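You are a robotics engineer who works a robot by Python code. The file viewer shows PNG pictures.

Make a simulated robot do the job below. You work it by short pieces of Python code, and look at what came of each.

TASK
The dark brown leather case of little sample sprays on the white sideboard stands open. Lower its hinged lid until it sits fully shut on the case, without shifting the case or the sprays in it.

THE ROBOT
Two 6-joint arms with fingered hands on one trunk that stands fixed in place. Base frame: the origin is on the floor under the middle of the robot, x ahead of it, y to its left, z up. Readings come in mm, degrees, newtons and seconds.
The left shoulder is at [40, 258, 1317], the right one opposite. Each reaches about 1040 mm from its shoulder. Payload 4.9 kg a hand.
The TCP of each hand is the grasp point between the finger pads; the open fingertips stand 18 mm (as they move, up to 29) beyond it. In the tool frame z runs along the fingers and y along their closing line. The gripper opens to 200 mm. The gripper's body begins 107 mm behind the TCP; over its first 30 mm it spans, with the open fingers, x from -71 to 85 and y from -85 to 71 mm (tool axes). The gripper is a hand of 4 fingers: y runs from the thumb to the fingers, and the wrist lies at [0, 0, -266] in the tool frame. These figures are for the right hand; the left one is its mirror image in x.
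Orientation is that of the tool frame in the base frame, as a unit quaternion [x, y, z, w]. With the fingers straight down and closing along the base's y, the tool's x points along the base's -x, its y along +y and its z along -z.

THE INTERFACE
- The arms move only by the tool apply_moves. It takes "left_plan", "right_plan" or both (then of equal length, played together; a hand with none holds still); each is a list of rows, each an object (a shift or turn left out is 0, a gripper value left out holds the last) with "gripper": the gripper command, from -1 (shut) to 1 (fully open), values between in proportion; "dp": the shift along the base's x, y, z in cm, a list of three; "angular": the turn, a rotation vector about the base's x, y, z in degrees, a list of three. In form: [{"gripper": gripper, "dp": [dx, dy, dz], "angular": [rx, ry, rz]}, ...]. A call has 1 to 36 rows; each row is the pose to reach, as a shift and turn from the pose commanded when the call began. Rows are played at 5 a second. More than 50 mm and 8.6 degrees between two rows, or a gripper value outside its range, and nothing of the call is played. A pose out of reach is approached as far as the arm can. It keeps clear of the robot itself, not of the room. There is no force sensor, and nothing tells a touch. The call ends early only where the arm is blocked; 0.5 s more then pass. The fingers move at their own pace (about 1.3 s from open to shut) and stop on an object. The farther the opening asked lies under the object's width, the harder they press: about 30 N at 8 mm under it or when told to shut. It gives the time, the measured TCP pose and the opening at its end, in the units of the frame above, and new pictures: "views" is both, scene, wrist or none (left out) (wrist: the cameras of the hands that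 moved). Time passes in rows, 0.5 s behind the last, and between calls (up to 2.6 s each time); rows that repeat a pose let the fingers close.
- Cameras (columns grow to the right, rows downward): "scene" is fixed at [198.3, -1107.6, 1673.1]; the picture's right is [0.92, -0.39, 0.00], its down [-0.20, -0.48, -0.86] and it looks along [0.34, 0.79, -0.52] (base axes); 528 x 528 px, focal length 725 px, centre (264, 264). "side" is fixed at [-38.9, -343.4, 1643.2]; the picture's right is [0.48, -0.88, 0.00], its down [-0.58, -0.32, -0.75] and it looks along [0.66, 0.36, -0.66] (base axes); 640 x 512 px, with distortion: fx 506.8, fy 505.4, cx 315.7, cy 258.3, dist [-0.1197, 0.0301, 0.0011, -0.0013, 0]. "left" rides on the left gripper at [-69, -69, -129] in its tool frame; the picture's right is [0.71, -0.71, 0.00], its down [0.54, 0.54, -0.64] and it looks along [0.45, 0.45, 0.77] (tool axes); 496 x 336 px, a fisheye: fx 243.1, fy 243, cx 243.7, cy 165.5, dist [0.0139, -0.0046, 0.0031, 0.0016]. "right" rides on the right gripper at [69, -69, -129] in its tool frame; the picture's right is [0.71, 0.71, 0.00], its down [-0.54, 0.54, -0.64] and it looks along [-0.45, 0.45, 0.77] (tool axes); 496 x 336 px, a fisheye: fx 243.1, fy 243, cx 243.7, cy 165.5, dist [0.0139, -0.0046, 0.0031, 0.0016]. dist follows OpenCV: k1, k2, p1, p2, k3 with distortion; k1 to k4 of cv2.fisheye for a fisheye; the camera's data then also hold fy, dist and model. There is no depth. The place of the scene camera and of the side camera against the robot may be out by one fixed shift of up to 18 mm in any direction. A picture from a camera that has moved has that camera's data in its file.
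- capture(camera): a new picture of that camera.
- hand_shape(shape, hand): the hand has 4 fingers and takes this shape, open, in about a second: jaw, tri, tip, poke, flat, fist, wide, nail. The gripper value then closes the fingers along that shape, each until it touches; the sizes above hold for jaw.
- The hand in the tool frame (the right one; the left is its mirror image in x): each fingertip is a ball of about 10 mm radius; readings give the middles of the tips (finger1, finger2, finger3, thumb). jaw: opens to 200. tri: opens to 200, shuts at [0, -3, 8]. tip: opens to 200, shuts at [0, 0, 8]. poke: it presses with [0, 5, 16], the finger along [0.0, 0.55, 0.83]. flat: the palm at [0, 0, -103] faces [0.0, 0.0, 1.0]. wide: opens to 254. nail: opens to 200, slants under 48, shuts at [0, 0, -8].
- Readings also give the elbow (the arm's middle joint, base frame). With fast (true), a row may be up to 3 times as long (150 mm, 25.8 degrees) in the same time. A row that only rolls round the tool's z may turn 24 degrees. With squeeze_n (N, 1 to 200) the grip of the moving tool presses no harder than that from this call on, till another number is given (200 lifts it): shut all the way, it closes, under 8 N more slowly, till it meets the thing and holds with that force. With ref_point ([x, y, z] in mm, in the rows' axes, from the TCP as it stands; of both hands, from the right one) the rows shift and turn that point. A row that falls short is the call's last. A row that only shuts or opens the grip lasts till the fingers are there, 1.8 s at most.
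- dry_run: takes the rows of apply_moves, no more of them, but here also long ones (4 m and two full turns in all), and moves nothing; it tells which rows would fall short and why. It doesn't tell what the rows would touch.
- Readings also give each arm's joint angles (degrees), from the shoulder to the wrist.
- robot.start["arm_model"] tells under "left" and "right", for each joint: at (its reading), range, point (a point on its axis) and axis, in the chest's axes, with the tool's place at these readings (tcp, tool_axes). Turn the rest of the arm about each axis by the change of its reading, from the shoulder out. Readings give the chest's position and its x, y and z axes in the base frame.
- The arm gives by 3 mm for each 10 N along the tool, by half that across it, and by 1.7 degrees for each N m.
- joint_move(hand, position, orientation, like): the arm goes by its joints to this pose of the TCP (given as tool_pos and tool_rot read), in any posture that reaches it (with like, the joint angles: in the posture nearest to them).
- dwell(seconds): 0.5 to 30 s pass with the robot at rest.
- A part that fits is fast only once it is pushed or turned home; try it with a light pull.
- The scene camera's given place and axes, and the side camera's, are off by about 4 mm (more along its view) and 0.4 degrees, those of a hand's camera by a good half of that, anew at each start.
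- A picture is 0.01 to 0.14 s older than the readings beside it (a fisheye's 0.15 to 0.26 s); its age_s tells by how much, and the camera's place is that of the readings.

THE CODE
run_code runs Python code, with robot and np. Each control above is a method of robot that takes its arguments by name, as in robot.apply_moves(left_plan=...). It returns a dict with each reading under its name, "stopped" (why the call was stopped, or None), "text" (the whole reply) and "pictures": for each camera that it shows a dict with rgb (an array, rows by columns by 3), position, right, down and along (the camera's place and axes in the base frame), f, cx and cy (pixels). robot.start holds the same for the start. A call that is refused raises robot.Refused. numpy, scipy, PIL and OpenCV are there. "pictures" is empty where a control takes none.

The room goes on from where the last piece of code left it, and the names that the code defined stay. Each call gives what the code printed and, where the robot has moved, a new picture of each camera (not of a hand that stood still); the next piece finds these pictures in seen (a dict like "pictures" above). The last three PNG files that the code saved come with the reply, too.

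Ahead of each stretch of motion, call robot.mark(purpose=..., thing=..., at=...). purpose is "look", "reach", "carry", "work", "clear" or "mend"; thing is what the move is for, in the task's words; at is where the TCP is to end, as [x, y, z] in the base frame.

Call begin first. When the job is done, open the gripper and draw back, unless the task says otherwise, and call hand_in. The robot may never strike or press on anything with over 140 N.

Request:
begin()

```text
The code runs in /workdir/runs/start0.
time: 0.0
left_tool_pos: [443.9, 406.0, 1112.1]
left_tool_rot: [0.0, 1.0, 0.0, 0.0]
left_grip_width: 199.6
left_shape: jaw
left_fingertips: [[-110.1, 0.8, 8.0], [0.3, 109.5, 7.2], [109.9, 0.1, 7.7], [-0.4, -110.2, 7.9]]
left_joint angles: [-9.2, 130.2, 0.0, 121.6, -78.9, 73.0, -83.4]
left_elbow: [107.7, 541.4, 1549.5]
right_tool_pos: [486.1, -554.4, 1111.0]
right_tool_rot: [0.215, 0.977, 0.0, 0.0]
right_grip_width: 199.9
right_shape: jaw
right_fingertips: [[109.7, 0.0, 8.2], [0.4, 108.7, 7.9], [-109.4, 0.3, 7.6], [-0.6, -110.5, 7.9]]
right_joint angles: [-10.0, 114.8, 0.0, 101.5, 139.1, -89.9, -27.9]
right_elbow: [97.5, -598.6, 1467.4]
chest position: [0.9, -1.0, 1316.7]
chest axes: [[1.0, 0.0, 0.0], [0.0, 1.0, 0.0], [0.0, 0.0, 1.0]]
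at 0 s; pictures: scene, right, left, side
```

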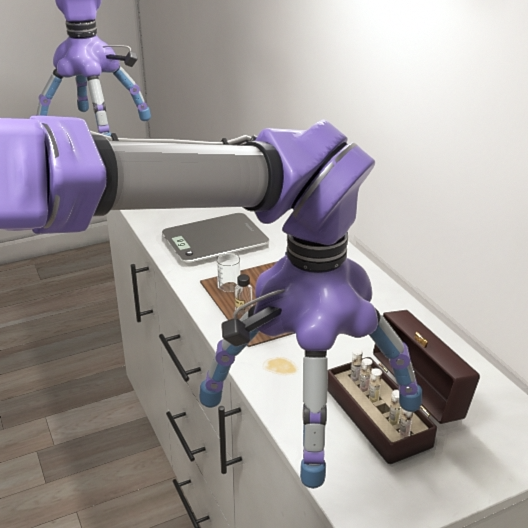

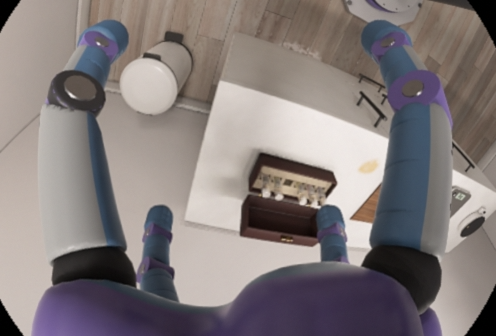

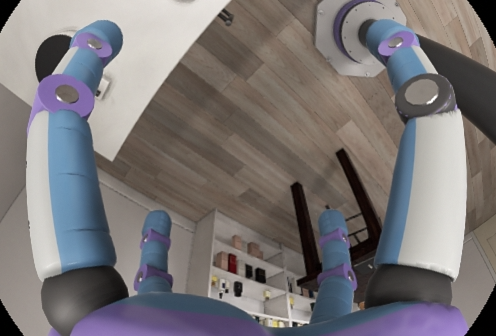

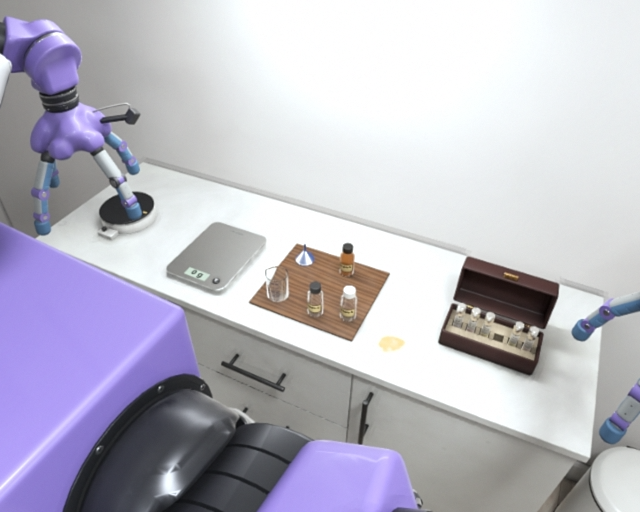

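```python
import numpy as np, cv2
from PIL import Image
S=robot.start
print(S.keys())
P=S['pictures']
for k,v in P.items():
    print(k,{a:b for a,b in v.items() if a!='rgb'})
print(S['arm_model'])
def crop(p,box,s,name):
    im=Image.fromarray(p['rgb']).crop(box)
    im=im.resize((im.width*s,im.height*s),Image.BICUBIC); im.save(name)
crop(P['scene'],(310,290,500,480),5,'a.png')
crop(P['side'],(420,240,580,390),6,'b.png')
crop(P['right'],(220,135,360,260),7,'c.png')
```

```text
dict_keys(['stopped', 'text', 'time', 'left_tool_pos', 'left_tool_rot', 'left_grip_width', 'left_shape', 'left_fingertips', 'left_joint angles', 'left_elbow', 'right_tool_pos', 'right_tool_rot', 'right_grip_width', 'right_shape', 'right_fingertips', 'right_joint angles', 'right_elbow', 'chest position', 'chest axes', 'pictures', 'arm_model'])
scene {'position': array([  198.3, -1107.6,  1673.1]), 'right': array([ 0.9198, -0.3923,  0.    ]), 'down': array([-0.2033, -0.4767, -0.8552]), 'along': array([ 0.3355,  0.7867, -0.5182]), 'f': 725.3, 'cx': 264.0, 'cy': 264.0, 'age_s': 0.055}
right {'position': array([ 394.5, -587.3, 1240.5]), 'right': array([-3.449e-01,  9.386e-01,  5.000e-04]), 'down': array([0.7192, 0.264 , 0.6427]), 'along': array([ 0.6031,  0.222 , -0.7662]), 'f': 243.1, 'cx': 243.7, 'cy': 165.5, 'fy': 243.0, 'dist': array([ 0.0139, -0.0046,  0.0031,  0.0016]), 'model': 'fisheye', 'age_s': 0.222}
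left {'position': array([ 511.7,  336.3, 1240.6]), 'right': array([-0.7065, -0.7077,  0.0008]), 'down': array([-0.5414,  0.5413,  0.6433]), 'along': array([-0.4558,  0.4541, -0.7656]), 'f': 243.1, 'cx': 243.7, 'cy': 165.5, 'fy': 243.0, 'dist': array([ 0.0139, -0.0046,  0.0031,  0.0016]), 'model': 'fisheye', 'age_s': 0.197}
side {'position': array([ -38.9, -343.4, 1643.2]), 'right': array([ 0.4804, -0.877 ,  0.    ]), 'down': array([-0.576 , -0.3155, -0.7541]), 'along': array([ 0.6614,  0.3623, -0.6568]), 'f': 506.8, 'cx': 315.7, 'cy': 258.3, 'fy': 505.4, 'dist': array([-0.1197,  0.0301,  0.0011, -0.0013,  0.    ]), 'model': 'radial', 'age_s': 0.053}
{'left': {'at': [-9.18, 130.16, 0.0, 121.56, -78.95, 73.02, -83.41], 'range': [[-66.0, 170.0], [-23.0, 147.0], [0.0, 0.0], [2.0, 144.0], [-164.0, 164.0], [-164.0, 164.0], [-172.0, 172.0]], 'point': [[40.0, 181.6, 0.0], [40.0, 258.1, 0.0], [51.5, 343.6, 71.3], [110.8, 543.3, 232.4], [230.8, 513.7, 187.7], [443.8, 405.5, 60.7], [443.8, 405.5, 5.7]], 'axis': [[0.0, -1.0, 0.0], [0.9872, 0.0, -0.1596], [0.0, 0.0, 0.0], [-0.122, 0.645, -0.7544], [-0.7873, 0.3999, 0.4692], [0.0995, 0.8605, 0.4996], [0.0004, 0.0007, 1.0]], 'slides': [False, False, False, False, False, False, False], 'tcp': [443.7, 405.3, -205.0], 'tool_axes': [[-1.0, 0.0, 0.0004], [0.0, 1.0, -0.0007], [-0.0004, -0.0007, -1.0]]}, 'right': {'at': [-9.97, 114.84, 0.0, 101.47, 139.06, -89.86, -27.89], 'range': [[-66.0, 170.0], [-23.0, 147.0], [0.0, 0.0], [2.0, 144.0], [-164.0, 164.0], [-164.0, 164.0], [-172.0, 172.0]], 'point': [[40.0, -181.7, 0.0], [40.0, -258.1, 0.0], [48.2, -359.7, 46.3], [99.4, -596.8, 148.7], [229.2, -602.9, 128.8], [486.4, -554.1, 60.6], [486.4, -554.1, 5.6]], 'axis': [[0.0, -1.0, 0.0], [-0.9849, 0.0, 0.1731], [0.0, 0.0, 0.0], [0.1571, 0.4201, 0.8938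], [0.9508, 0.1805, -0.2519], [0.5244, -0.6891, -0.5002], [0.0, 0.0, -1.0]], 'slides': [False, False, False, False, False, False, False], 'tcp': [486.4, -554.1, -205.1], 'tool_axes': [[-0.9075, 0.42, 0.0], [0.42, 0.9075, 0.0], [0.0, 0.0, -1.0]]}}
at 0 s; pictures: a.png, b.png, c.png
```

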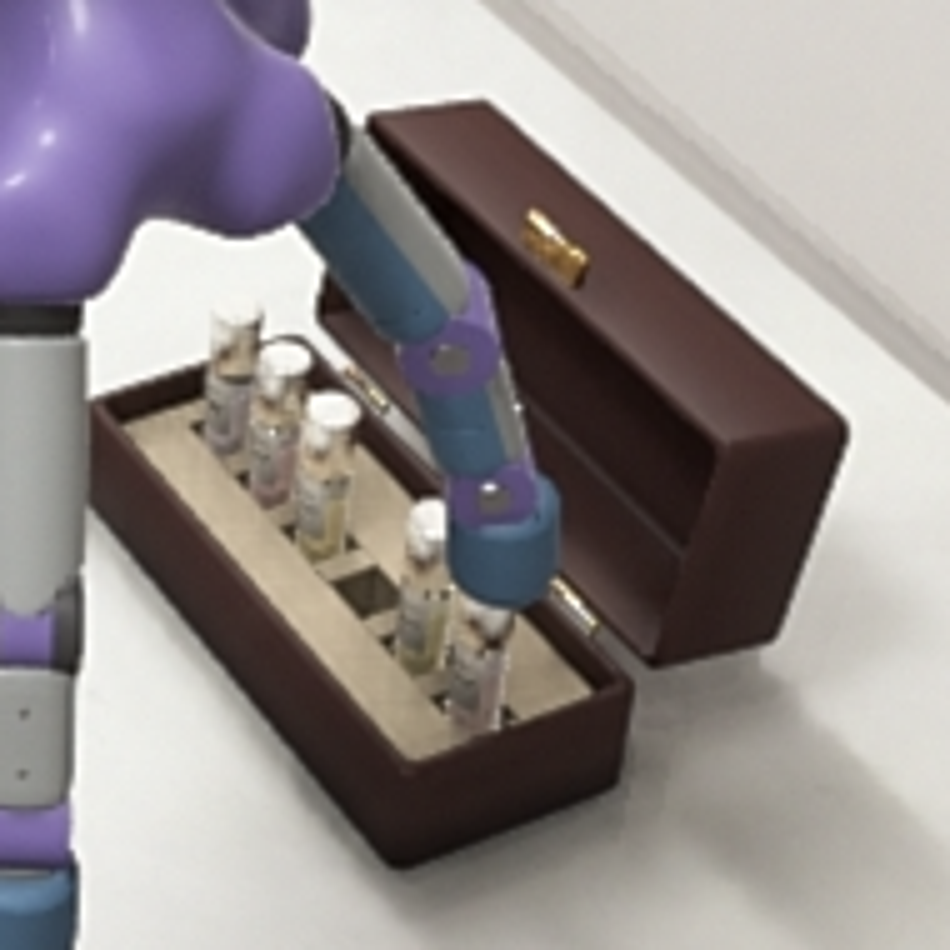

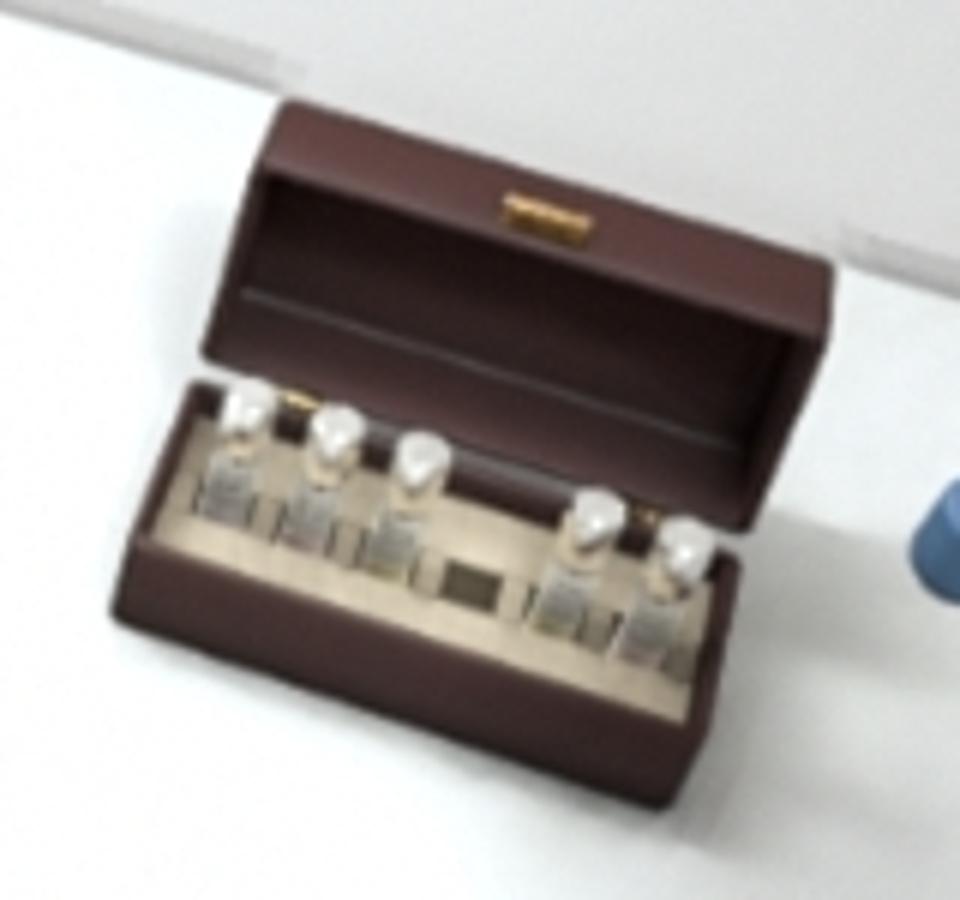

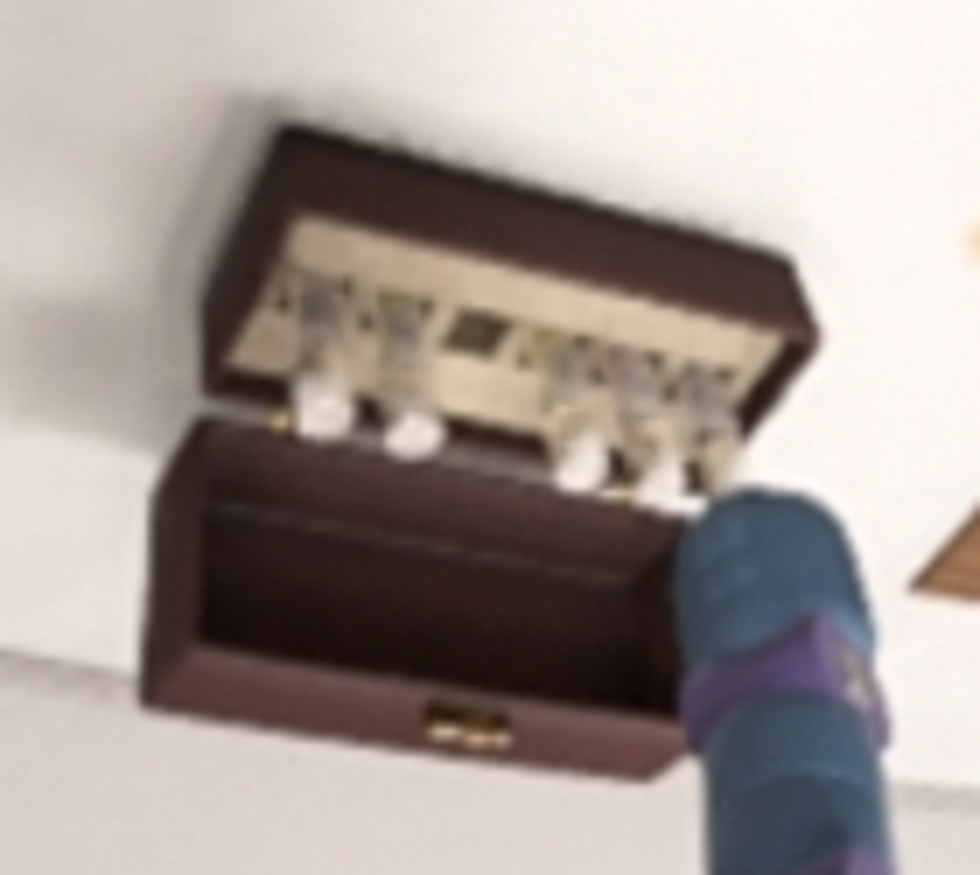

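```python
from scipy.optimize import least_squares
from scipy.spatial.transform import Rotation as Rot
def proj(p,X,shift=np.zeros(3),rv=np.zeros(3)):
    X=np.atleast_2d(X).astype(float)
    R=np.array([p['right'],p['down'],p['along']])
    c=(X-p['position']-shift)@R.T
    c=Rot.from_rotvec(rv).apply(c)
    x=c[:,0]/c[:,2]; y=c[:,1]/c[:,2]
    m=p.get('model')
    if m=='fisheye':
        r=np.hypot(c[:,0],c[:,1]); th=np.arctan2(r,c[:,2]); k=p['dist']
        td=th*(1+k[0]*th**2+k[1]*th**4+k[2]*th**6+k[3]*th**8)
        x=c[:,0]/r*td; y=c[:,1]/r*td
    elif m=='radial':
        k1,k2,p1,p2,k3=p['dist']; r2=x*x+y*y; g=1+k1*r2+k2*r2**2+k3*r2**3
        x,y=x*g+2*p1*x*y+p2*(r2+2*x*x), y*g+p1*(r2+2*y*y)+2*p2*x*y
    return np.c_[p['f']*x+p['cx'],p.get('fy',p['f'])*y+p['cy']]
crops={'scene':(310,290,5),'side':(420,240,6),'right':(220,135,7)}
obs={'bFRb':{'scene':(398,868),'side':(668,812),'right':(283,125)},
'bFRt':{'scene':(412,765),'side':(697,735)},
'bFLt':{'scene':(90,403),'side':(135,540),'right':(820,335)},
'bFLb':{'side':(110,615),'right':(790,258)},
'bBRt':{'scene':(632,682),'side':(742,555),'right':(205,390)},
'bBRb':{'scene':(620,783),'right':(203,300)},
'bBLt':{'scene':(298,337),'side':(190,380)},
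'lFRb':{'scene':(722,445),'side':(820,338),'right':(192,648)},
'lFRt':{'scene':(851,425),'side':(836,262),'right':(140,705)},
'lFLb':{'scene':(366,118),'side':(258,163)},
'lFLt':{'scene':(485,98),'side':(285,97),'right':(650,782)},
'lBRb':{'scene':(655,668),'side':(750,533),'right':(197,418)},
'lBRt':{'scene':(778,640),'right':(152,490)},
'lBLb':{'scene':(316,315),'side':(200,355)}}
def model(q,ang=None):
    cx,cy,z0,yaw,D,W,H,LH,a,hx,hz=q[:11]
    if ang is not None: a=ang
    R=Rot.from_euler('z',yaw,degrees=True)
    out={}
    h=np.array([D/2+hx,0,H+hz])
    for part in 'bl':
        for fb,sx in (('F',-1),('B',1)):
            for lr,sy in (('L',1),('R',-1)):
                for tb in 'bt':
                    if part=='b': v=np.array([sx*D/2,sy*W/2,H*(tb=='t')])
                    else:
                        v=np.array([sx*D/2,sy*W/2,H+LH*(tb=='t')])
                        v=h+Rot.from_euler('y',a,degrees=True).apply(v-h)
                    out[part+fb+lr+tb]=R.apply(v)+[cx,cy,z0]
    out['hinge']=R.apply(h)+[cx,cy,z0]
    return out
def pix(c,uv):
    x0,y0,s=crops[c]; return np.array([x0+uv[0]/s,y0+uv[1]/s])
def campar(q,c):
    i={'scene':0,'side':1,'right':2}[c]
    sh=q[14+6*i:17+6*i]+(q[11:14] if i<2 else 0); return sh,np.radians(q[17+6*i:20+6*i])
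def res(q):
    M=model(q); r=[]
    for k,d in obs.items():
        for c,uv in d.items():
            r+=list((proj(P[c],M[k],*campar(q,c))[0]-pix(c,uv))/0.7)
    r+=list(q[11:14]/8)
    for i in range(3):
        s=1 if i<2 else .6
        r+=list(q[14+6*i:17+6*i]/(3*s))+list(q[17+6*i:20+6*i]/(.3*s))
    return np.array(r)
q0=np.r_[700,-450,850,10,70,180,45,45,105,2,0,np.zeros(21)]
f=least_squares(res,q0); q=f.x
sd=np.sqrt(np.diag(np.linalg.inv(f.jac.T@f.jac)))
np.set_printoptions(precision=1,suppress=True,linewidth=150)
print(q,sd,np.sqrt(np.mean(f.fun**2)))
for k,v in model(q).items(): print(k,v)
```

```text
[ 730.2 -336.5  801.1    2.5   85.   196.5   42.5   51.2   99.4    5.8   -0.    -3.7   -0.3   -7.9   -0.9   -0.6   -1.3    0.1    0.1   -0.1    0.4
    0.6    0.2   -0.1    0.1    0.1    0.2    0.     0.4    0.1   -0.    -0.1] [4.4 3.5 5.2 0.2 1.  1.7 1.  1.1 0.6 0.5 0.9 4.9 4.3 5.1 2.8 2.9 2.8 0.2 0.2 0.2 2.8 2.9 2.8 0.2 0.2 0.2 1.8 1.8 1.8 0.2 0.2 0.2] 0.5458551826100311
bFLb [ 683.5 -240.2  801.1]
bFLt [ 683.5 -240.2  843.5]
bFRb [ 692.  -436.5  801.1]
bFRt [ 692.  -436.5  843.5]
bBLb [ 768.3 -236.5  801.1]
bBLt [ 768.3 -236.5  843.5]
bBRb [ 776.9 -432.8  801.1]
bBRt [ 776.9 -432.8  843.5]
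lFLb [ 789.  -235.6  933.1]
lFLt [ 839.5 -233.4  924.7]
lFRb [ 797.6 -431.9  933.1]
lFRt [ 848.1 -429.7  924.7]
lBLb [ 775.1 -236.2  849.3]
lBLt [ 825.6 -234.   840.9]
lBRb [ 783.7 -432.5  849.3]
lBRt [ 834.2 -430.3  840.9]
hinge [ 778.4 -334.4  843.5]
at 0 s; pictures: none, as the robot has not moved
```

```python
def ray(p,uv,shift=np.zeros(3),rv=np.zeros(3)):
    K=np.array([[p['f'],0,p['cx']],[0,p.get('fy',p['f']),p['cy']],[0,0,1]])
    u=np.array(uv,float).reshape(1,1,2); m=p.get('model')
    if m=='fisheye': n=cv2.fisheye.undistortPoints(u,K,np.array(p['dist']))
    elif m=='radial': n=cv2.undistortPoints(u,K,np.array(p['dist']))
    else: n=cv2.undistortPoints(u,K,None)
    c=Rot.from_rotvec(rv).inv().apply(np.r_[n.ravel(),1])
    d=c@np.array([p['right'],p['down'],p['along']])
    return p['position']+shift,d/np.linalg.norm(d)
def onz(c,uv,z):
    o,d=ray(P[c],uv,*campar(q,c)); return o+d*(z-o[2])/d[2]
def tri(d):
    A=np.zeros((3,3));b=np.zeros(3)
    for c,uv in d.items():
        o,v=ray(P[c],pix(c,uv),*campar(q,c)); Mx=np.eye(3)-np.outer(v,v); A+=Mx;b+=Mx@o
    return np.linalg.solve(A,b)
print('spray tops',tri({'scene':(333,408),'side':(424,455),'right':(582,468)}),tri({'scene':(287,358),'side':(338,428)}),tri({'scene':(430,515),'side':(600,512),'right':(413,438)}))
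print('clasp',tri({'scene':(582,258),'side':(592,220),'right':(428,735)}),tri({'scene':(533,213),'side':(508,197),'right':(510,742)}))
for c,uv in [('side',(270,85)),('side',(840,250)),('side',(275,55)),('side',(845,225)),('scene',(490,10)),('scene',(945,395)),('scene',(530,5)),('scene',(945,350)),('right',(0,650)),('right',(0,680)),('right',(970,790)),('right',(970,825))]:
    print(c,uv,onz(c,pix(c,uv),801))
for uv in [(603,295),(588,460),(140,165),(38,238)]: print(onz('side',uv,801))
for uv in [(186,221),(219,81)]: print(onz('right',uv,801))
crop(P['side'],(480,230,640,400),6,'a.png')
crop(P['right'],(130,130,290,290),6,'b.png')
crop(P['scene'],(370,260,528,480),5,'c.png')
```

```text
spray tops [ 727.9 -322.1  887.2] [ 727.4 -292.4  886.3] [ 728.6 -382.1  889.7]
clasp [ 800.4 -348.4  947.5] [ 800.1 -319.4  945.7]
side (270, 85) [ 997.2 -206.4  801. ]
side (840, 250) [1011.2 -445.9  801. ]
side (275, 55) [1018.  -202.6  801. ]
side (845, 225) [1028.  -445.4  801. ]
scene (490, 10) [986.6 -30.1 801. ]
scene (945, 395) [ 999.8 -316.4  801. ]
scene (530, 5) [1004.5  -33.6  801. ]
scene (945, 350) [1016.7 -295.1  801. ]
right (0, 650) [1004.6 -441.3  801. ]
right (0, 680) [1027.7 -434.7  801. ]
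right (970, 790) [982.8 108.2 801. ]
right (970, 825) [1016.9  138.9  801. ]
[1014.5 -549.7  801. ]
[ 551.8 -570.8  801. ]
[929.5 847.5 801. ]
[507.3 826.  801. ]
[1010.1 -548.6  801. ]
[ 561.6 -575.1  801. ]
at 0 s; pictures: a.png, b.png, c.png
```

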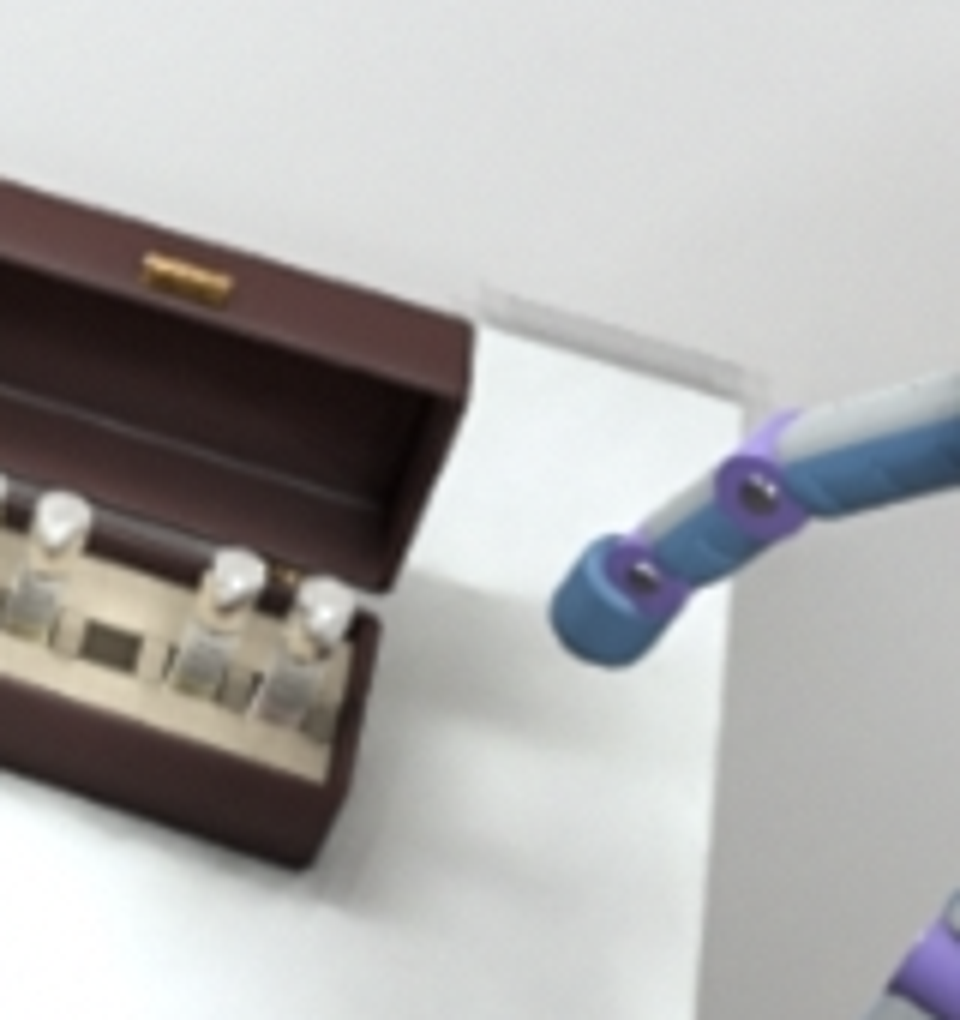

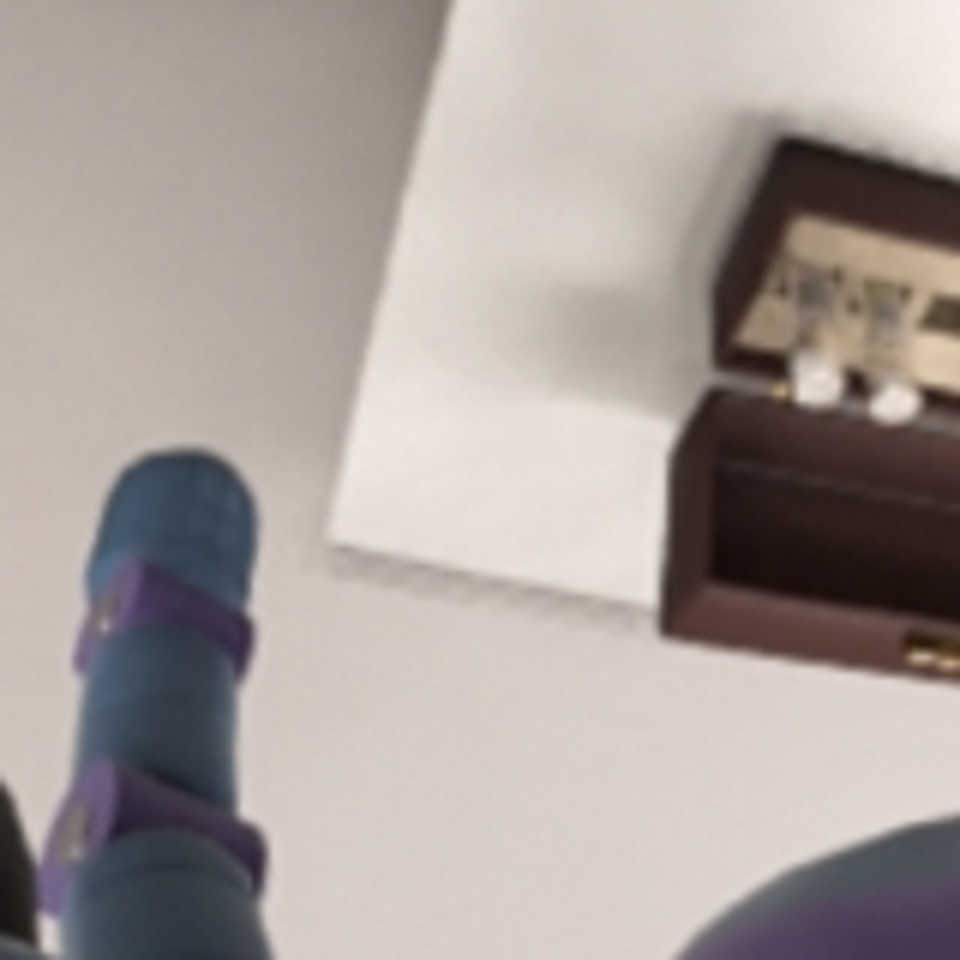

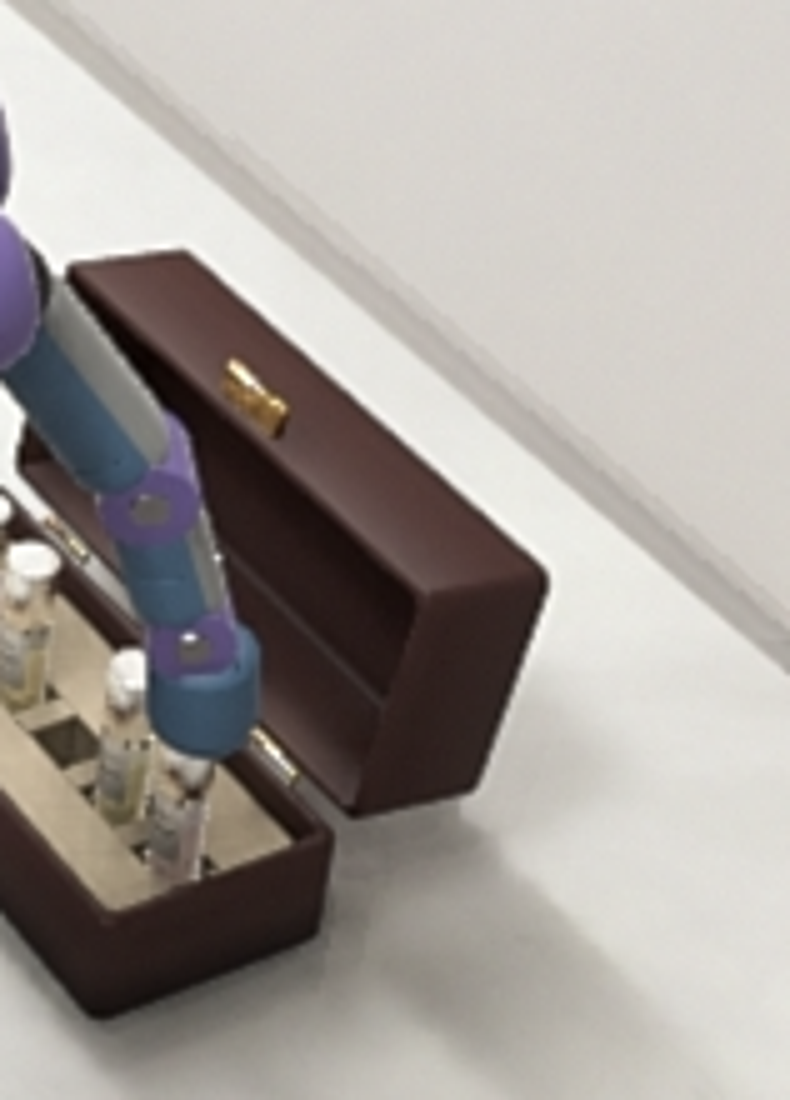

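```python
def frame(q):
    M=model(q); Rz=Rot.from_euler('z',q[3],degrees=True); return M['hinge'],Rz
HG,RZ=frame(q)
def lid2w(f,u,a,s=0):
    v=Rot.from_euler('y',a,degrees=True).apply([-f,s,u]); return HG+RZ.apply(v)
def toolR(th):
    t=np.radians(th)
    z=np.array([np.sin(t),0,-np.cos(t)]); y=np.array([np.cos(t),0,np.sin(t)]); x=np.cross(y,z)
    return RZ*Rot.from_matrix(np.c_[x,y,z])
def pose(f2,u2,a,th,d,tz=18):
    R=toolR(th); return lid2w(f2,u2,a)-R.apply([0,d/2,tz]),R
cmd=[np.array(S['right_tool_pos'],float),Rot.from_quat(S['right_tool_rot'])]
def rows(ps):
    return [{'gripper':float(g),'dp':((p-cmd[0])/10).tolist(),'angular':np.degrees((R*cmd[1].inv()).as_rotvec()).tolist()} for p,R,g in ps]
def interp(p0,R0,p1,R1,s):
    return p0+(p1-p0)*s, Rot.from_rotvec((R1*R0.inv()).as_rotvec()*s)*R0
sm=lambda t:t*t*(3-2*t)
G=lambda w:w/100-1
pre=pose(66+85,70,q[8],7,98); print(pre[0])
ps=[interp(*cmd,*pre,sm(i/15))+(G(200+(78-200)*min(1,i/10)),) for i in range(1,16)]
more=[pose(66,70,q[8],7,98)+(G(78),)]+[pose(66,61,a,th,82)+(G(62),) for a,th in [(90,6),(75,4),(60,4),(45,19),(30,34),(15,49),(0,64)]]
for m in more: print(m[0])
r=robot.dry_run(right_plan=rows(ps+more)); print(r['text'])
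```

```text
[ 821.4 -332.5  992.9]
[ 807.5 -333.1  909.1]
[ 796.8 -333.6  923.1]
[ 778.1 -334.4  938.2]
[ 756.1 -335.3  946.3]
[ 730.3 -336.5  937. ]
[ 707.8 -337.5  921.4]
[ 690.1 -338.2  900.4]
[ 678.4 -338.7  875.6]
right hand would fall short: row 6, 7, 8, 9, 10, 11, 12, 13, 14, 15, 16, 17, 18, 19, 20, 21, 22, 23 (row 6: joint 2, 4 at its end (1 is at the shoulder); short by 5.0 mm and 1.0 degrees; another posture of the arm reaches the last pose)
right fingertips at the last pose, as now bent (base frame): [[681.0, -229.0, 873.0], [734.0, -336.0, 971.0], [691.0, -447.0, 873.0], [638.0, -340.0, 774.0]]
at 0 s; pictures: scene, side
```

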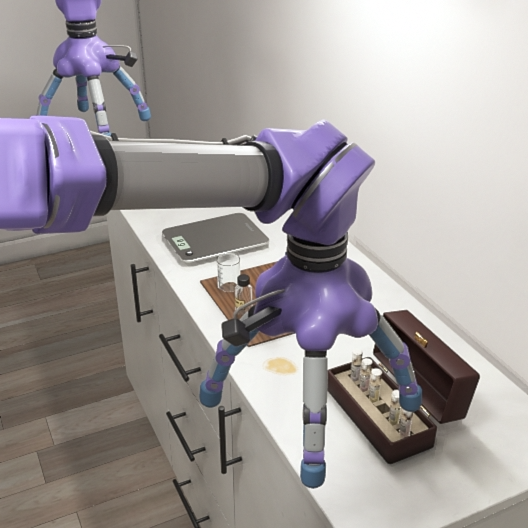

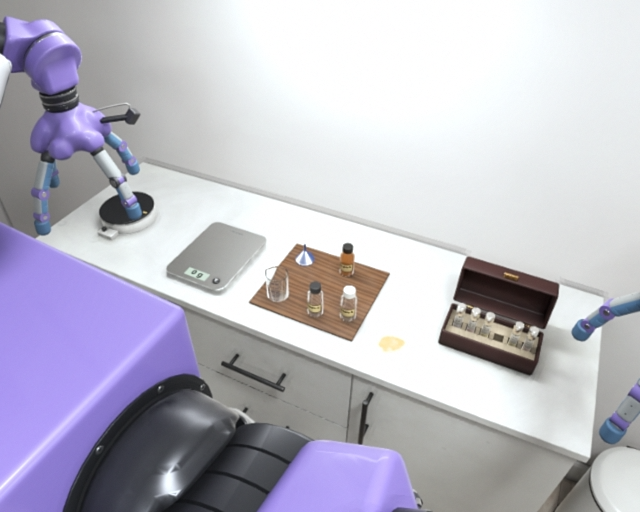

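```python
AM=S['arm_model']['right']; CH=np.array([0,0,1317.])
at=np.array(AM['at']); rng=np.array(AM['range'])
def fk(j,pts=False):
    R=Rot.identity(); t=np.zeros(3); out=[]
    for i in range(7):
        p=np.array(AM['point'][i]); ax=np.array(AM['axis'][i])
        out.append(R.apply(p)+t+CH)
        if i==2: continue
        Ri=Rot.from_rotvec(ax/np.linalg.norm(ax)*np.radians(j[i]-at[i]))
        t=R.apply(p-Ri.apply(p))+t; R=R*Ri
    T=R.apply(AM['tcp'])+t+CH; RR=R*Rot.from_matrix(np.array(AM['tool_axes']).T)
    return (T,RR,out) if pts else (T,RR)
idx=[0,1,3,4,5,6]
def ik(p,R,j0,bounded=True):
    def rs(x):
        j=np.zeros(7); j[idx]=x; T,RR=fk(j)
        return np.r_[T-p,300*(RR*R.inv()).as_rotvec()]
    kw=dict(bounds=(rng[idx,0],rng[idx,1])) if bounded else {}
    f=least_squares(rs,np.clip(np.array(j0)[idx],rng[idx,0]+.01,rng[idx,1]-.01),**kw); j=np.zeros(7); j[idx]=f.x
    return j,np.linalg.norm(f.fun)
j=at.copy()
for p,R,g in ps+more:
    j,e=ik(p,R,j,False); print(p,j,round(e,1),fk(j,True)[2][3])
rs_=np.random.RandomState(0)
def allik(p,R,n=40):
    sol=[]
    for k in range(n):
        j,e=ik(p,R,rs_.uniform(rng[:,0],rng[:,1]))
        if e<1 and not any(np.abs(j-s).max()<2 for s in sol): sol.append(j)
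    return sol
for m in [ps[-1],more[0],more[3],more[-1]]:
    print(m[0]); 
    for s in allik(*m[:2],n=25): print('  ',s,fk(s,True)[2][3])
```

```text
[ 490.4 -551.6 1109.5] [-11.5 116.5   0.  101.2 139.7 -87.6 -28.4] 0.0 [ 105.3 -592.  1473.8]
[ 502.4 -543.6 1105.3] [-15.4 121.3   0.  100.1 142.1 -82.  -29.4] 0.0 [ 123.1 -576.9 1495.4]
[ 521.  -531.3 1098.7] [-20.5 127.6   0.   98.5 146.1 -75.2 -30.3] 0.0 [ 150.4 -553.8 1518.8]
[ 544.9 -515.5 1090.3] [-26.  134.4   0.   96.  151.5 -68.9 -30.6] 0.0 [ 184. -525. 1537.]
[ 573.  -496.9 1080.4] [-31.7 141.1   0.   92.9 158.1 -63.7 -30. ] 0.0 [ 220.2 -492.7 1546.9]
[ 604.1 -476.3 1069.4] [-37.2 147.4   0.   88.9 165.3 -60.1 -28.5] 0.0 [ 256.1 -459.1 1547.7]
[ 637.  -454.5 1057.9] [-42.5 153.2   0.   84.1 172.5 -58.1 -25.8] 0.0 [ 289.3 -426.6 1540.2]
[ 670.5 -432.4 1046.1] [-47.8 158.2   0.   78.5 179.2 -57.6 -21.9] 0.0 [ 318.7 -396.5 1525.7]
[ 703.4 -410.6 1034.5] [-52.9 162.6   0.   72.2 184.8 -58.3 -16.7] 0.0 [ 343.7 -370.  1505.7]
[ 734.4 -390.  1023.5] [-57.9 166.1   0.   65.3 189.3 -60.  -10.8] 0.0 [ 364.4 -347.6 1481.7]
[ 762.6 -371.4 1013.6] [-62.8 169.    0.   57.9 192.9 -62.4  -4.5] 0.0 [ 380.9 -329.5 1455.1]
[ 786.5 -355.6 1005.2] [-67.6 171.2   0.   50.3 195.6 -65.4   1.6] 0.0 [ 393.3 -315.6 1427.5]
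[ 805.1 -343.3  998.7] [-71.9 172.7   0.   43.  197.7 -68.6   6.8] 0.0 [ 402.  -305.6 1401.2]
[ 817.1 -335.3  994.4] [-75.2 173.6   0.   37.3 199.1 -71.3  10.5] 0.0 [ 406.9 -299.6 1380.3]
[ 821.4 -332.5  992.9] [-76.5 173.9   0.   34.9 199.7 -72.5  11.9] 0.0 [ 408.5 -297.5 1371.7]
[ 807.5 -333.1  909.1] [-82.2 173.8   0.   36.4 197.5 -63.8   8.5] 0.0 [ 412.1 -298.1 1334.8]
[ 796.8 -333.6  923.1] [-78.6 173.7   0.   41.4 196.7 -63.2   8.6] 0.0 [ 410.1 -299.4 1358.4]
[ 778.1 -334.4  938.2] [-74.4 173.4   0.   47.3 195.8 -63.5   9.1] 0.0 [ 405.9 -301.3 1385.1]
[ 756.1 -335.3  946.3] [-69.1 172.8   0.   56.6 193.2 -58.6   7.9] 0.0 [ 397.6 -305.2 1418.2]
[ 730.3 -336.5  937. ] [-58.8 169.7   0.   82.5 181.6 -22.8  -2.9] 0.0 [ 371.  -325.1 1479.2]
[ 707.8 -337.5  921.4] [-56.8 165.8   0.   98.2 167.2  10.   -8.7] 0.0 [ 360.6 -349.8 1487.8]
[ 690.1 -338.2  900.4] [-62.1 162.6   0.  105.6 155.5  41.9 -17.7] 0.0 [ 370.  -369.6 1454.9]
[ 678.4 -338.7  875.6] [-73.4 162.6   0.  104.7 142.9  72.1 -24.9] 0.0 [ 390.5 -369.9 1387.6]
[ 821.4 -332.5  992.9]
   [  67.3    6.1    0.    34.9   42.7 -117.3   31.9] [ 395.  -297.4 1203.9]
   [ 67.3   6.1   0.   34.9 144.  117.3 133.2] [ 395.  -297.5 1203.9]
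[ 807.5 -333.1  909.1]
   [ 60.    6.2   0.   36.4 149.  108.9 137.6] [ 377.8 -298.1 1160. ]
   [  60.     6.2    0.    36.4   39.  -108.9   27.6] [ 377.8 -298.  1160. ]
[ 756.1 -335.3  946.3]
   [  51.9    7.2    0.    56.7   53.7 -132.3   42. ] [ 351.6 -305.1 1114.4]
   [ 51.9   7.2   0.   56.7 136.6 132.4 124.9] [ 351.6 -305.1 1114.4]
[ 678.4 -338.7  875.6]
   [ -4.9  17.4   0.  104.7  25.2 -40.9  13.9] [  42.5 -369.8  959.4]
at 0 s; pictures: none, as the robot has not moved
```

```python
like=np.array([67.3,6.1,0,34.9,42.7,-117.3,31.9])
for tgt in [pre,(np.array([800,-333,1020.]),toolR(10)),(np.array([760,-335,1040.]),toolR(14))]:
    j1,e=ik(*tgt,like); print('target',tgt[0],j1,e)
    for s in np.linspace(0,1,11):
        T,R,o=fk(at+(j1-at)*s,True)
        tips=R.apply([[156,0,0],[-156,0,0],[0,120,18],[0,-120,18]])+T
        print(round(s,1),T,R.apply([0,0,1])*100,'minz',tips[:,2].min().round(),'maxx',tips[:,0].max().round(),'elbow',o[3])
import inspect
print([m for m in dir(robot) if not m.startswith('_')])
```

```text
target [ 821.4 -332.5  992.9] [  67.3    6.1    0.    34.9   42.7 -117.3   31.9] 4.779490579423465e-13
0.0 [ 486.4 -554.1 1111.9] [   0.    0. -100.] minz 1094.0 maxx 628.0 elbow [  99.4 -596.8 1465.7]
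0.1 [ 517.7 -624.8 1127.6] [ 16.   -2.  -98.7] minz 1101.0 maxx 643.0 elbow [  76.3 -620.3 1405.6]
0.2 [ 538.  -687.2 1125.1] [ 27.4  -4.1 -96.1] minz 1087.0 maxx 640.0 elbow [  70.7 -630.8 1340.1]
0.3 [ 555.4 -732.6 1102.6] [ 34.2  -5.4 -93.8] minz 1054.0 maxx 659.0 elbow [  83.5 -627.9 1275.2]
0.4 [ 577.7 -753.4 1064.1] [ 37.   -5.  -92.8] minz 1008.0 maxx 689.0 elbow [ 113.3 -611.6 1217.1]
0.5 [ 609.9 -744.8 1018.2] [ 36.6  -2.6 -93. ] minz 959.0 maxx 726.0 elbow [ 157.  -582.7 1171.2]
0.6 [ 652.6 -705.3  975.6] [ 33.7   1.2 -94.1] minz 918.0 maxx 771.0 elbow [ 210.  -542.2 1141.6]
0.7 [ 702.1 -637.5  946.7] [ 28.9   5.2 -95.6] minz 895.0 maxx 822.0 elbow [ 266.3 -491.4 1130.6]
0.8 [ 751.6 -547.2  938.7] [ 22.8   7.6 -97.1] minz 894.0 maxx 873.0 elbow [ 319.8 -432.2 1138.8]
0.9 [ 793.5 -442.7  954.6] [ 16.7   6.5 -98.4] minz 917.0 maxx 915.0 elbow [ 364.4 -366.8 1164.4]
1.0 [ 821.4 -332.5  992.9] [ 12.2   0.5 -99.3] minz 960.0 maxx 943.0 elbow [ 395.  -297.4 1203.9]
target [ 800. -333. 1020.] [  59.5    6.9    0.    53.2   51.5 -129.2   39.9] 9.095009744802578e-13
0.0 [ 486.4 -554.1 1111.9] [   0.    0. -100.] minz 1094.0 maxx 628.0 elbow [  99.4 -596.8 1465.7]
0.1 [ 508.4 -609.9 1117.7] [ 12.3  -1.1 -99.2] minz 1093.0 maxx 637.0 elbow [  77.5 -620.2 1405.7]
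0.2 [ 526.2 -656.4 1109.4] [ 21.6  -2.1 -97.6] minz 1076.0 maxx 636.0 elbow [  71.2 -630.7 1340.4]
0.3 [ 544.8 -688.1 1087.6] [ 27.7  -2.6 -96.1] minz 1045.0 maxx 643.0 elbow [  81.4 -628.1 1275.1]
0.4 [ 568.5 -700.2 1056. ] [ 30.9  -2.1 -95.1] minz 1007.0 maxx 676.0 elbow [ 107.1 -612.4 1215.3]
0.5 [ 600.2 -689.6 1020.8] [ 31.7  -0.5 -94.9] minz 968.0 maxx 714.0 elbow [ 145.9 -584.1 1165.8]
0.6 [ 639.9 -655.   989.5] [ 30.4   1.9 -95.2] minz 936.0 maxx 757.0 elbow [ 193.8 -544.3 1130.5]
0.7 [ 684.8 -597.9  969.5] [ 27.6   4.3 -96. ] minz 919.0 maxx 804.0 elbow [ 246.1 -494.4 1112. ]
0.8 [ 730.4 -521.7  966.3] [ 23.9   5.7 -96.9] minz 920.0 maxx 851.0 elbow [ 297.3 -436.2 1111. ]
0.9 [ 770.6 -431.4  983.1] [ 20.1   4.8 -97.8] minz 941.0 maxx 892.0 elbow [ 342.2 -371.6 1127. ]
1.0 [ 800. -333. 1020.] [ 17.3   0.8 -98.5] minz 981.0 maxx 921.0 elbow [ 375.9 -303.1 1157.3]
target [ 760. -335. 1040.] [  50.5    8.7    0.    72.5   62.4 -140.5   49.3] 4.31563866406168e-13
0.0 [ 486.4 -554.1 1111.9] [   0.    0. -100.] minz 1094.0 maxx 628.0 elbow [  99.4 -596.8 1465.7]
0.1 [ 498.  -593.8 1107.6] [  8.3  -0.  -99.7] minz 1084.0 maxx 629.0 elbow [  79.  -619.9 1406.2]
0.2 [ 510.9 -623.9 1093.5] [ 15.1  -0.  -98.8] minz 1064.0 maxx 627.0 elbow [  71.9 -630.6 1341.7]
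0.3 [ 527.9 -641.5 1071.6] [ 20.3   0.2 -97.9] minz 1035.0 maxx 627.0 elbow [  78.9 -628.5 1276.7]
0.4 [ 550.7 -644.1 1045.4] [ 23.7   0.7 -97.1] minz 1003.0 maxx 653.0 elbow [  99.5 -613.8 1215.6]
0.5 [ 580.1 -630.1 1019.3] [ 25.7   1.6 -96.6] minz 973.0 maxx 690.0 elbow [ 131.9 -587.  1162.8]
0.6 [ 615.6 -599.   998.2] [ 26.5   2.7 -96.4] minz 950.0 maxx 730.0 elbow [ 173.1 -548.9 1121.8]
0.7 [ 655.  -551.7  986.6] [ 26.2   3.7 -96.4] minz 938.0 maxx 773.0 elbow [ 219.5 -500.8 1095.1]
0.8 [ 695.  -489.9  988.4] [ 25.4   4.1 -96.6] minz 940.0 maxx 814.0 elbow [ 266.6 -444.5 1084. ]
0.9 [ 731.4 -416.5 1005.9] [ 24.5   3.4 -96.9] minz 959.0 maxx 852.0 elbow [ 310.  -381.7 1088.6]
1.0 [ 760. -335. 1040.] [ 24.2   1.1 -97. ] minz 994.0 maxx 881.0 elbow [ 345.5 -314.8 1107.7]
['Refused', 'start']
at 0 s; pictures: none, as the robot has not moved
```

```python
def lid_dist(X,a):
    v=RZ.inv().apply(np.atleast_2d(X)-HG); v=Rot.from_euler('y',-a,degrees=True).apply(v)
    lo=np.array([-105,-99,0]);hi=np.array([-5,99,52])
    return np.linalg.norm(np.maximum(0,np.maximum(lo-v,v-hi)),axis=1)
for x,z,th in [(780,1060,14),(780,1080,18),(790,1060,20),(800,1060,25),(780,1070,25),(760,1080,25),(780,1100,25)]:
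    tgt=(np.array([x,-335,z*1.]),toolR(th))
    j1,e=ik(*tgt,like); cl=[];zz=[];dev=[]
    for s in np.linspace(0,1,41):
        T,R=fk(at+(j1-at)*s)
        tips=R.apply([[146,0,8],[-146,0,8],[110,0,8],[-110,0,8],[0,110,8],[0,-110,8]])+T
        cl.append(lid_dist(tips,q[8]).min()-10); zz.append(T[2])
        a0=fk(at)[0]; dd=tgt[0]-a0; t=np.clip((T-a0)@dd/(dd@dd),0,1); dev.append(np.linalg.norm(T-a0-t*dd))
    print((x,z,th),j1,round(e,1),'clear',round(min(cl)),'sink',round(z-min(zz)),'dev',round(max(dev)))
j=like
for p,R,g in more:
    j,e=ik(p,R,j); print(p,j,round(e,1),fk(j,True)[2][3])
```

```text
(780, 1060, 14) [  55.3    8.2    0.    66.6   60.  -138.6   47.3] 0.0 clear 75 sink 63 dev 163
(780, 1080, 18) [  53.9    8.8    0.    71.8   60.8 -138.1   47.6] 0.0 clear 90 sink 69 dev 151
(790, 1060, 20) [  52.     8.8    0.    71.5   56.  -130.7   42.5] 0.0 clear 70 sink 60 dev 157
(800, 1060, 25) [  49.6    9.2    0.    74.6   52.5 -123.5   38.4] 0.0 clear 66 sink 58 dev 154
(780, 1070, 25) [  47.6    9.9    0.    80.    56.7 -128.9   42.5] 0.0 clear 84 sink 62 dev 140
(760, 1080, 25) [  45.8   10.7    0.    84.9   61.4 -134.3   47. ] 0.0 clear 100 sink 66 dev 127
(780, 1100, 25) [  50.4    9.9    0.    79.8   59.7 -133.5   45.6] 0.0 clear 104 sink 75 dev 136
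[ 807.5 -333.1  909.1] [  60.     6.2    0.    36.4   39.  -108.9   27.6] 0.0 [ 377.8 -298.  1160. ]
[ 796.8 -333.6  923.1] [  58.4    6.4    0.    41.4   42.4 -115.3   31.1] 0.0 [ 373.1 -299.3 1150.6]
[ 778.1 -334.4  938.2] [  56.4    6.6    0.    47.3   47.7 -124.3   36.4] 0.0 [ 367.  -301.2 1139.4]
[ 756.1 -335.3  946.3] [  51.9    7.2    0.    56.7   53.7 -132.3   42. ] 0.0 [ 351.6 -305.1 1114.4]
[ 730.3 -336.5  937. ] [  34.7   10.3    0.    82.6   52.9 -121.9   38.4] 0.0 [ 276.1 -325.1 1033.9]
[ 707.8 -337.5  921.4] [  19.5   14.2    0.    98.2   46.2 -100.3   30.7] 0.0 [ 191.4 -349.8  986.8]
[ 690.1 -338.2  900.4] [  5.4  17.4   0.  105.6  36.4 -72.2  22.7] 0.0 [ 106.4 -369.5  965.5]
[ 678.4 -338.7  875.6] [ -4.9  17.4   0.  104.7  25.2 -40.9  13.9] 0.0 [  42.5 -369.8  959.4]
at 0 s; pictures: none, as the robot has not moved
```

```python
tp=np.array([788,-335,1065.]); tR=toolR(19)
j1,e=ik(tp,tR,like); print(j1,e)
robot.mark(purpose='reach',thing='hinged lid of the leather case',at=tp.tolist())
r=robot.hand_shape(shape='tip',hand='right'); print(r['text'])
try:
    r=robot.joint_move(hand='right',position=tp.tolist(),orientation=tR.as_quat().tolist(),like=j1.tolist()); print(r['text'])
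    cmd=[tp,tR]
except robot.Refused as ex: print('refused',ex)
```

```text
[  53.     8.7    0.    70.8   57.2 -132.8   43.8] 3.5617546560081376e-13
time: 0.9
left_tool_pos: [443.9, 406.0, 1112.1]
left_tool_rot: [0.0, 1.0, 0.0, 0.0]
left_grip_width: 199.6
left_shape: jaw
left_fingertips: [[-110.1, 0.8, 8.0], [0.3, 109.5, 7.2], [109.9, 0.1, 7.7], [-0.4, -110.2, 7.9]]
left_joint angles: [-9.2, 130.2, 0.0, 121.6, -78.9, 73.0, -83.4]
left_elbow: [107.7, 541.4, 1549.5]
right_tool_pos: [486.1, -554.5, 1111.0]
right_tool_rot: [0.215, 0.977, 0.0, 0.0]
right_grip_width: 199.9
right_shape: tip
right_fingertips: [[144.7, -0.3, -12.2], [0.4, 108.7, 7.9], [-143.7, 0.0, -12.0], [-0.6, -110.5, 7.9]]
right_joint angles: [-10.0, 114.8, 0.0, 101.5, 139.1, -89.9, -27.9]
right_elbow: [97.5, -598.6, 1467.4]
chest position: [0.9, -1.0, 1316.7]
chest axes: [[1.0, 0.0, 0.0], [0.0, 1.0, 0.0], [0.0, 0.0, 1.0]]
time: 7.5
left_tool_pos: [443.9, 406.0, 1112.1]
left_tool_rot: [0.0, 1.0, 0.0, 0.0]
left_grip_width: 199.7
left_shape: jaw
left_fingertips: [[-110.1, 0.8, 8.0], [0.3, 109.5, 7.2], [109.9, 0.1, 7.7], [-0.4, -110.2, 7.9]]
left_joint angles: [-9.2, 130.1, 0.0, 121.6, -79.0, 73.0, -83.4]
left_elbow: [107.7, 541.4, 1549.5]
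right_tool_pos: [786.2, -334.7, 1065.6]
right_tool_rot: [0.681, 0.713, 0.118, 0.115]
right_grip_width: 199.6
right_shape: tip
right_fingertips: [[144.9, 0.3, -11.3], [0.4, 108.7, 7.9], [-144.4, 0.3, -10.8], [-0.6, -110.5, 7.9]]
right_joint angles: [53.1, 8.7, 0.0, 70.7, 57.2, -133.0, 43.7]
right_elbow: [354.4, -316.9, 1122.1]
chest position: [0.9, -1.1, 1316.7]
chest axes: [[1.0, 0.0, 0.0], [0.0, 1.0, 0.0001], [0.0, -0.0001, 1.0]]
at 8 s; pictures: scene, right, side
```

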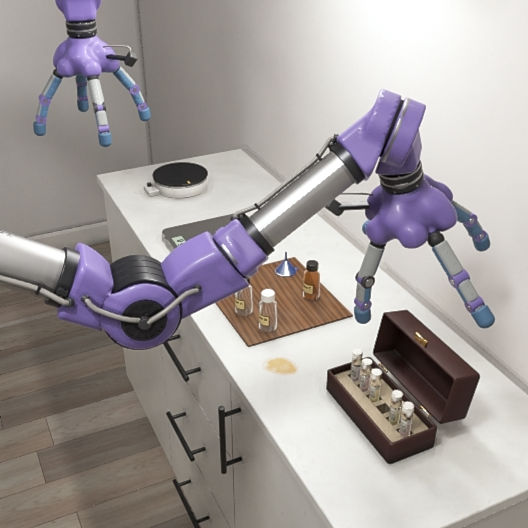

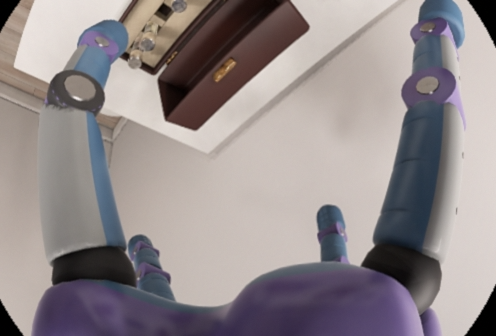

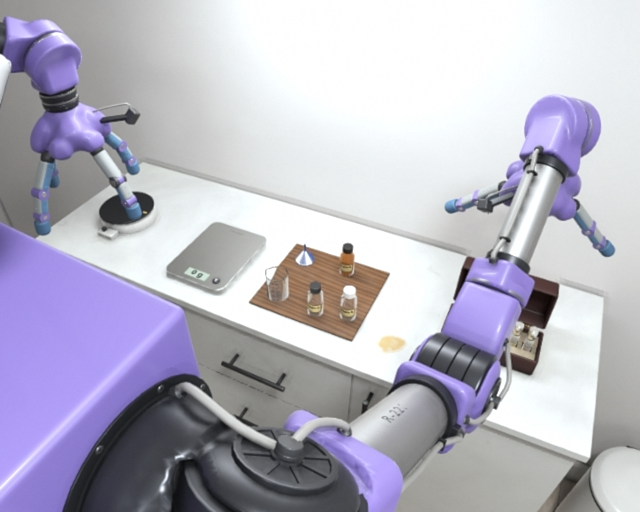

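```python
P['right2']=seen['right']; P['scene2']=seen['scene']; r2=r
print({a:b for a,b in seen['right'].items() if a!='rgb'})
def overlay(p,box,s,name,pts,cp):
    im=Image.fromarray(p['rgb']).crop(box); im=np.array(im.resize((im.width*s,im.height*s),Image.BICUBIC))
    for k,X in pts.items():
        uv=(proj(p,X,*cp)[0]-box[:2])*s
        cv2.circle(im,(int(uv[0]),int(uv[1])),3,(0,255,0),-1); cv2.putText(im,k,(int(uv[0])+4,int(uv[1])),0,.4,(0,160,255),1)
    Image.fromarray(im).save(name)
overlay(P['right2'],(110,0,320,140),6,'a.png',model(q),campar(q,'right'))
pts=model(q)
R=Rot.from_quat(r['right_tool_rot'])
for i,t in enumerate(r['right_fingertips']): pts['t%d'%i]=R.apply(t)+r['right_tool_pos']
overlay(P['scene2'],(310,190,510,480),4,'b.png',pts,campar(q,'scene'))
crop(P['right2'],(195,40,255,100),14,'c.png')
```

```text
{'position': array([ 676.1, -270.2, 1164.2]), 'right': array([0.6, 0.7, 0.2]), 'down': array([ 0.3, -0.5,  0.8]), 'along': array([ 0.7, -0.4, -0.6]), 'f': 243.1, 'cx': 243.7, 'cy': 165.5, 'fy': 243.0, 'dist': array([ 0., -0.,  0.,  0.]), 'model': 'fisheye', 'age_s': 0.219}
at 8 s; pictures: a.png, b.png, c.png
```

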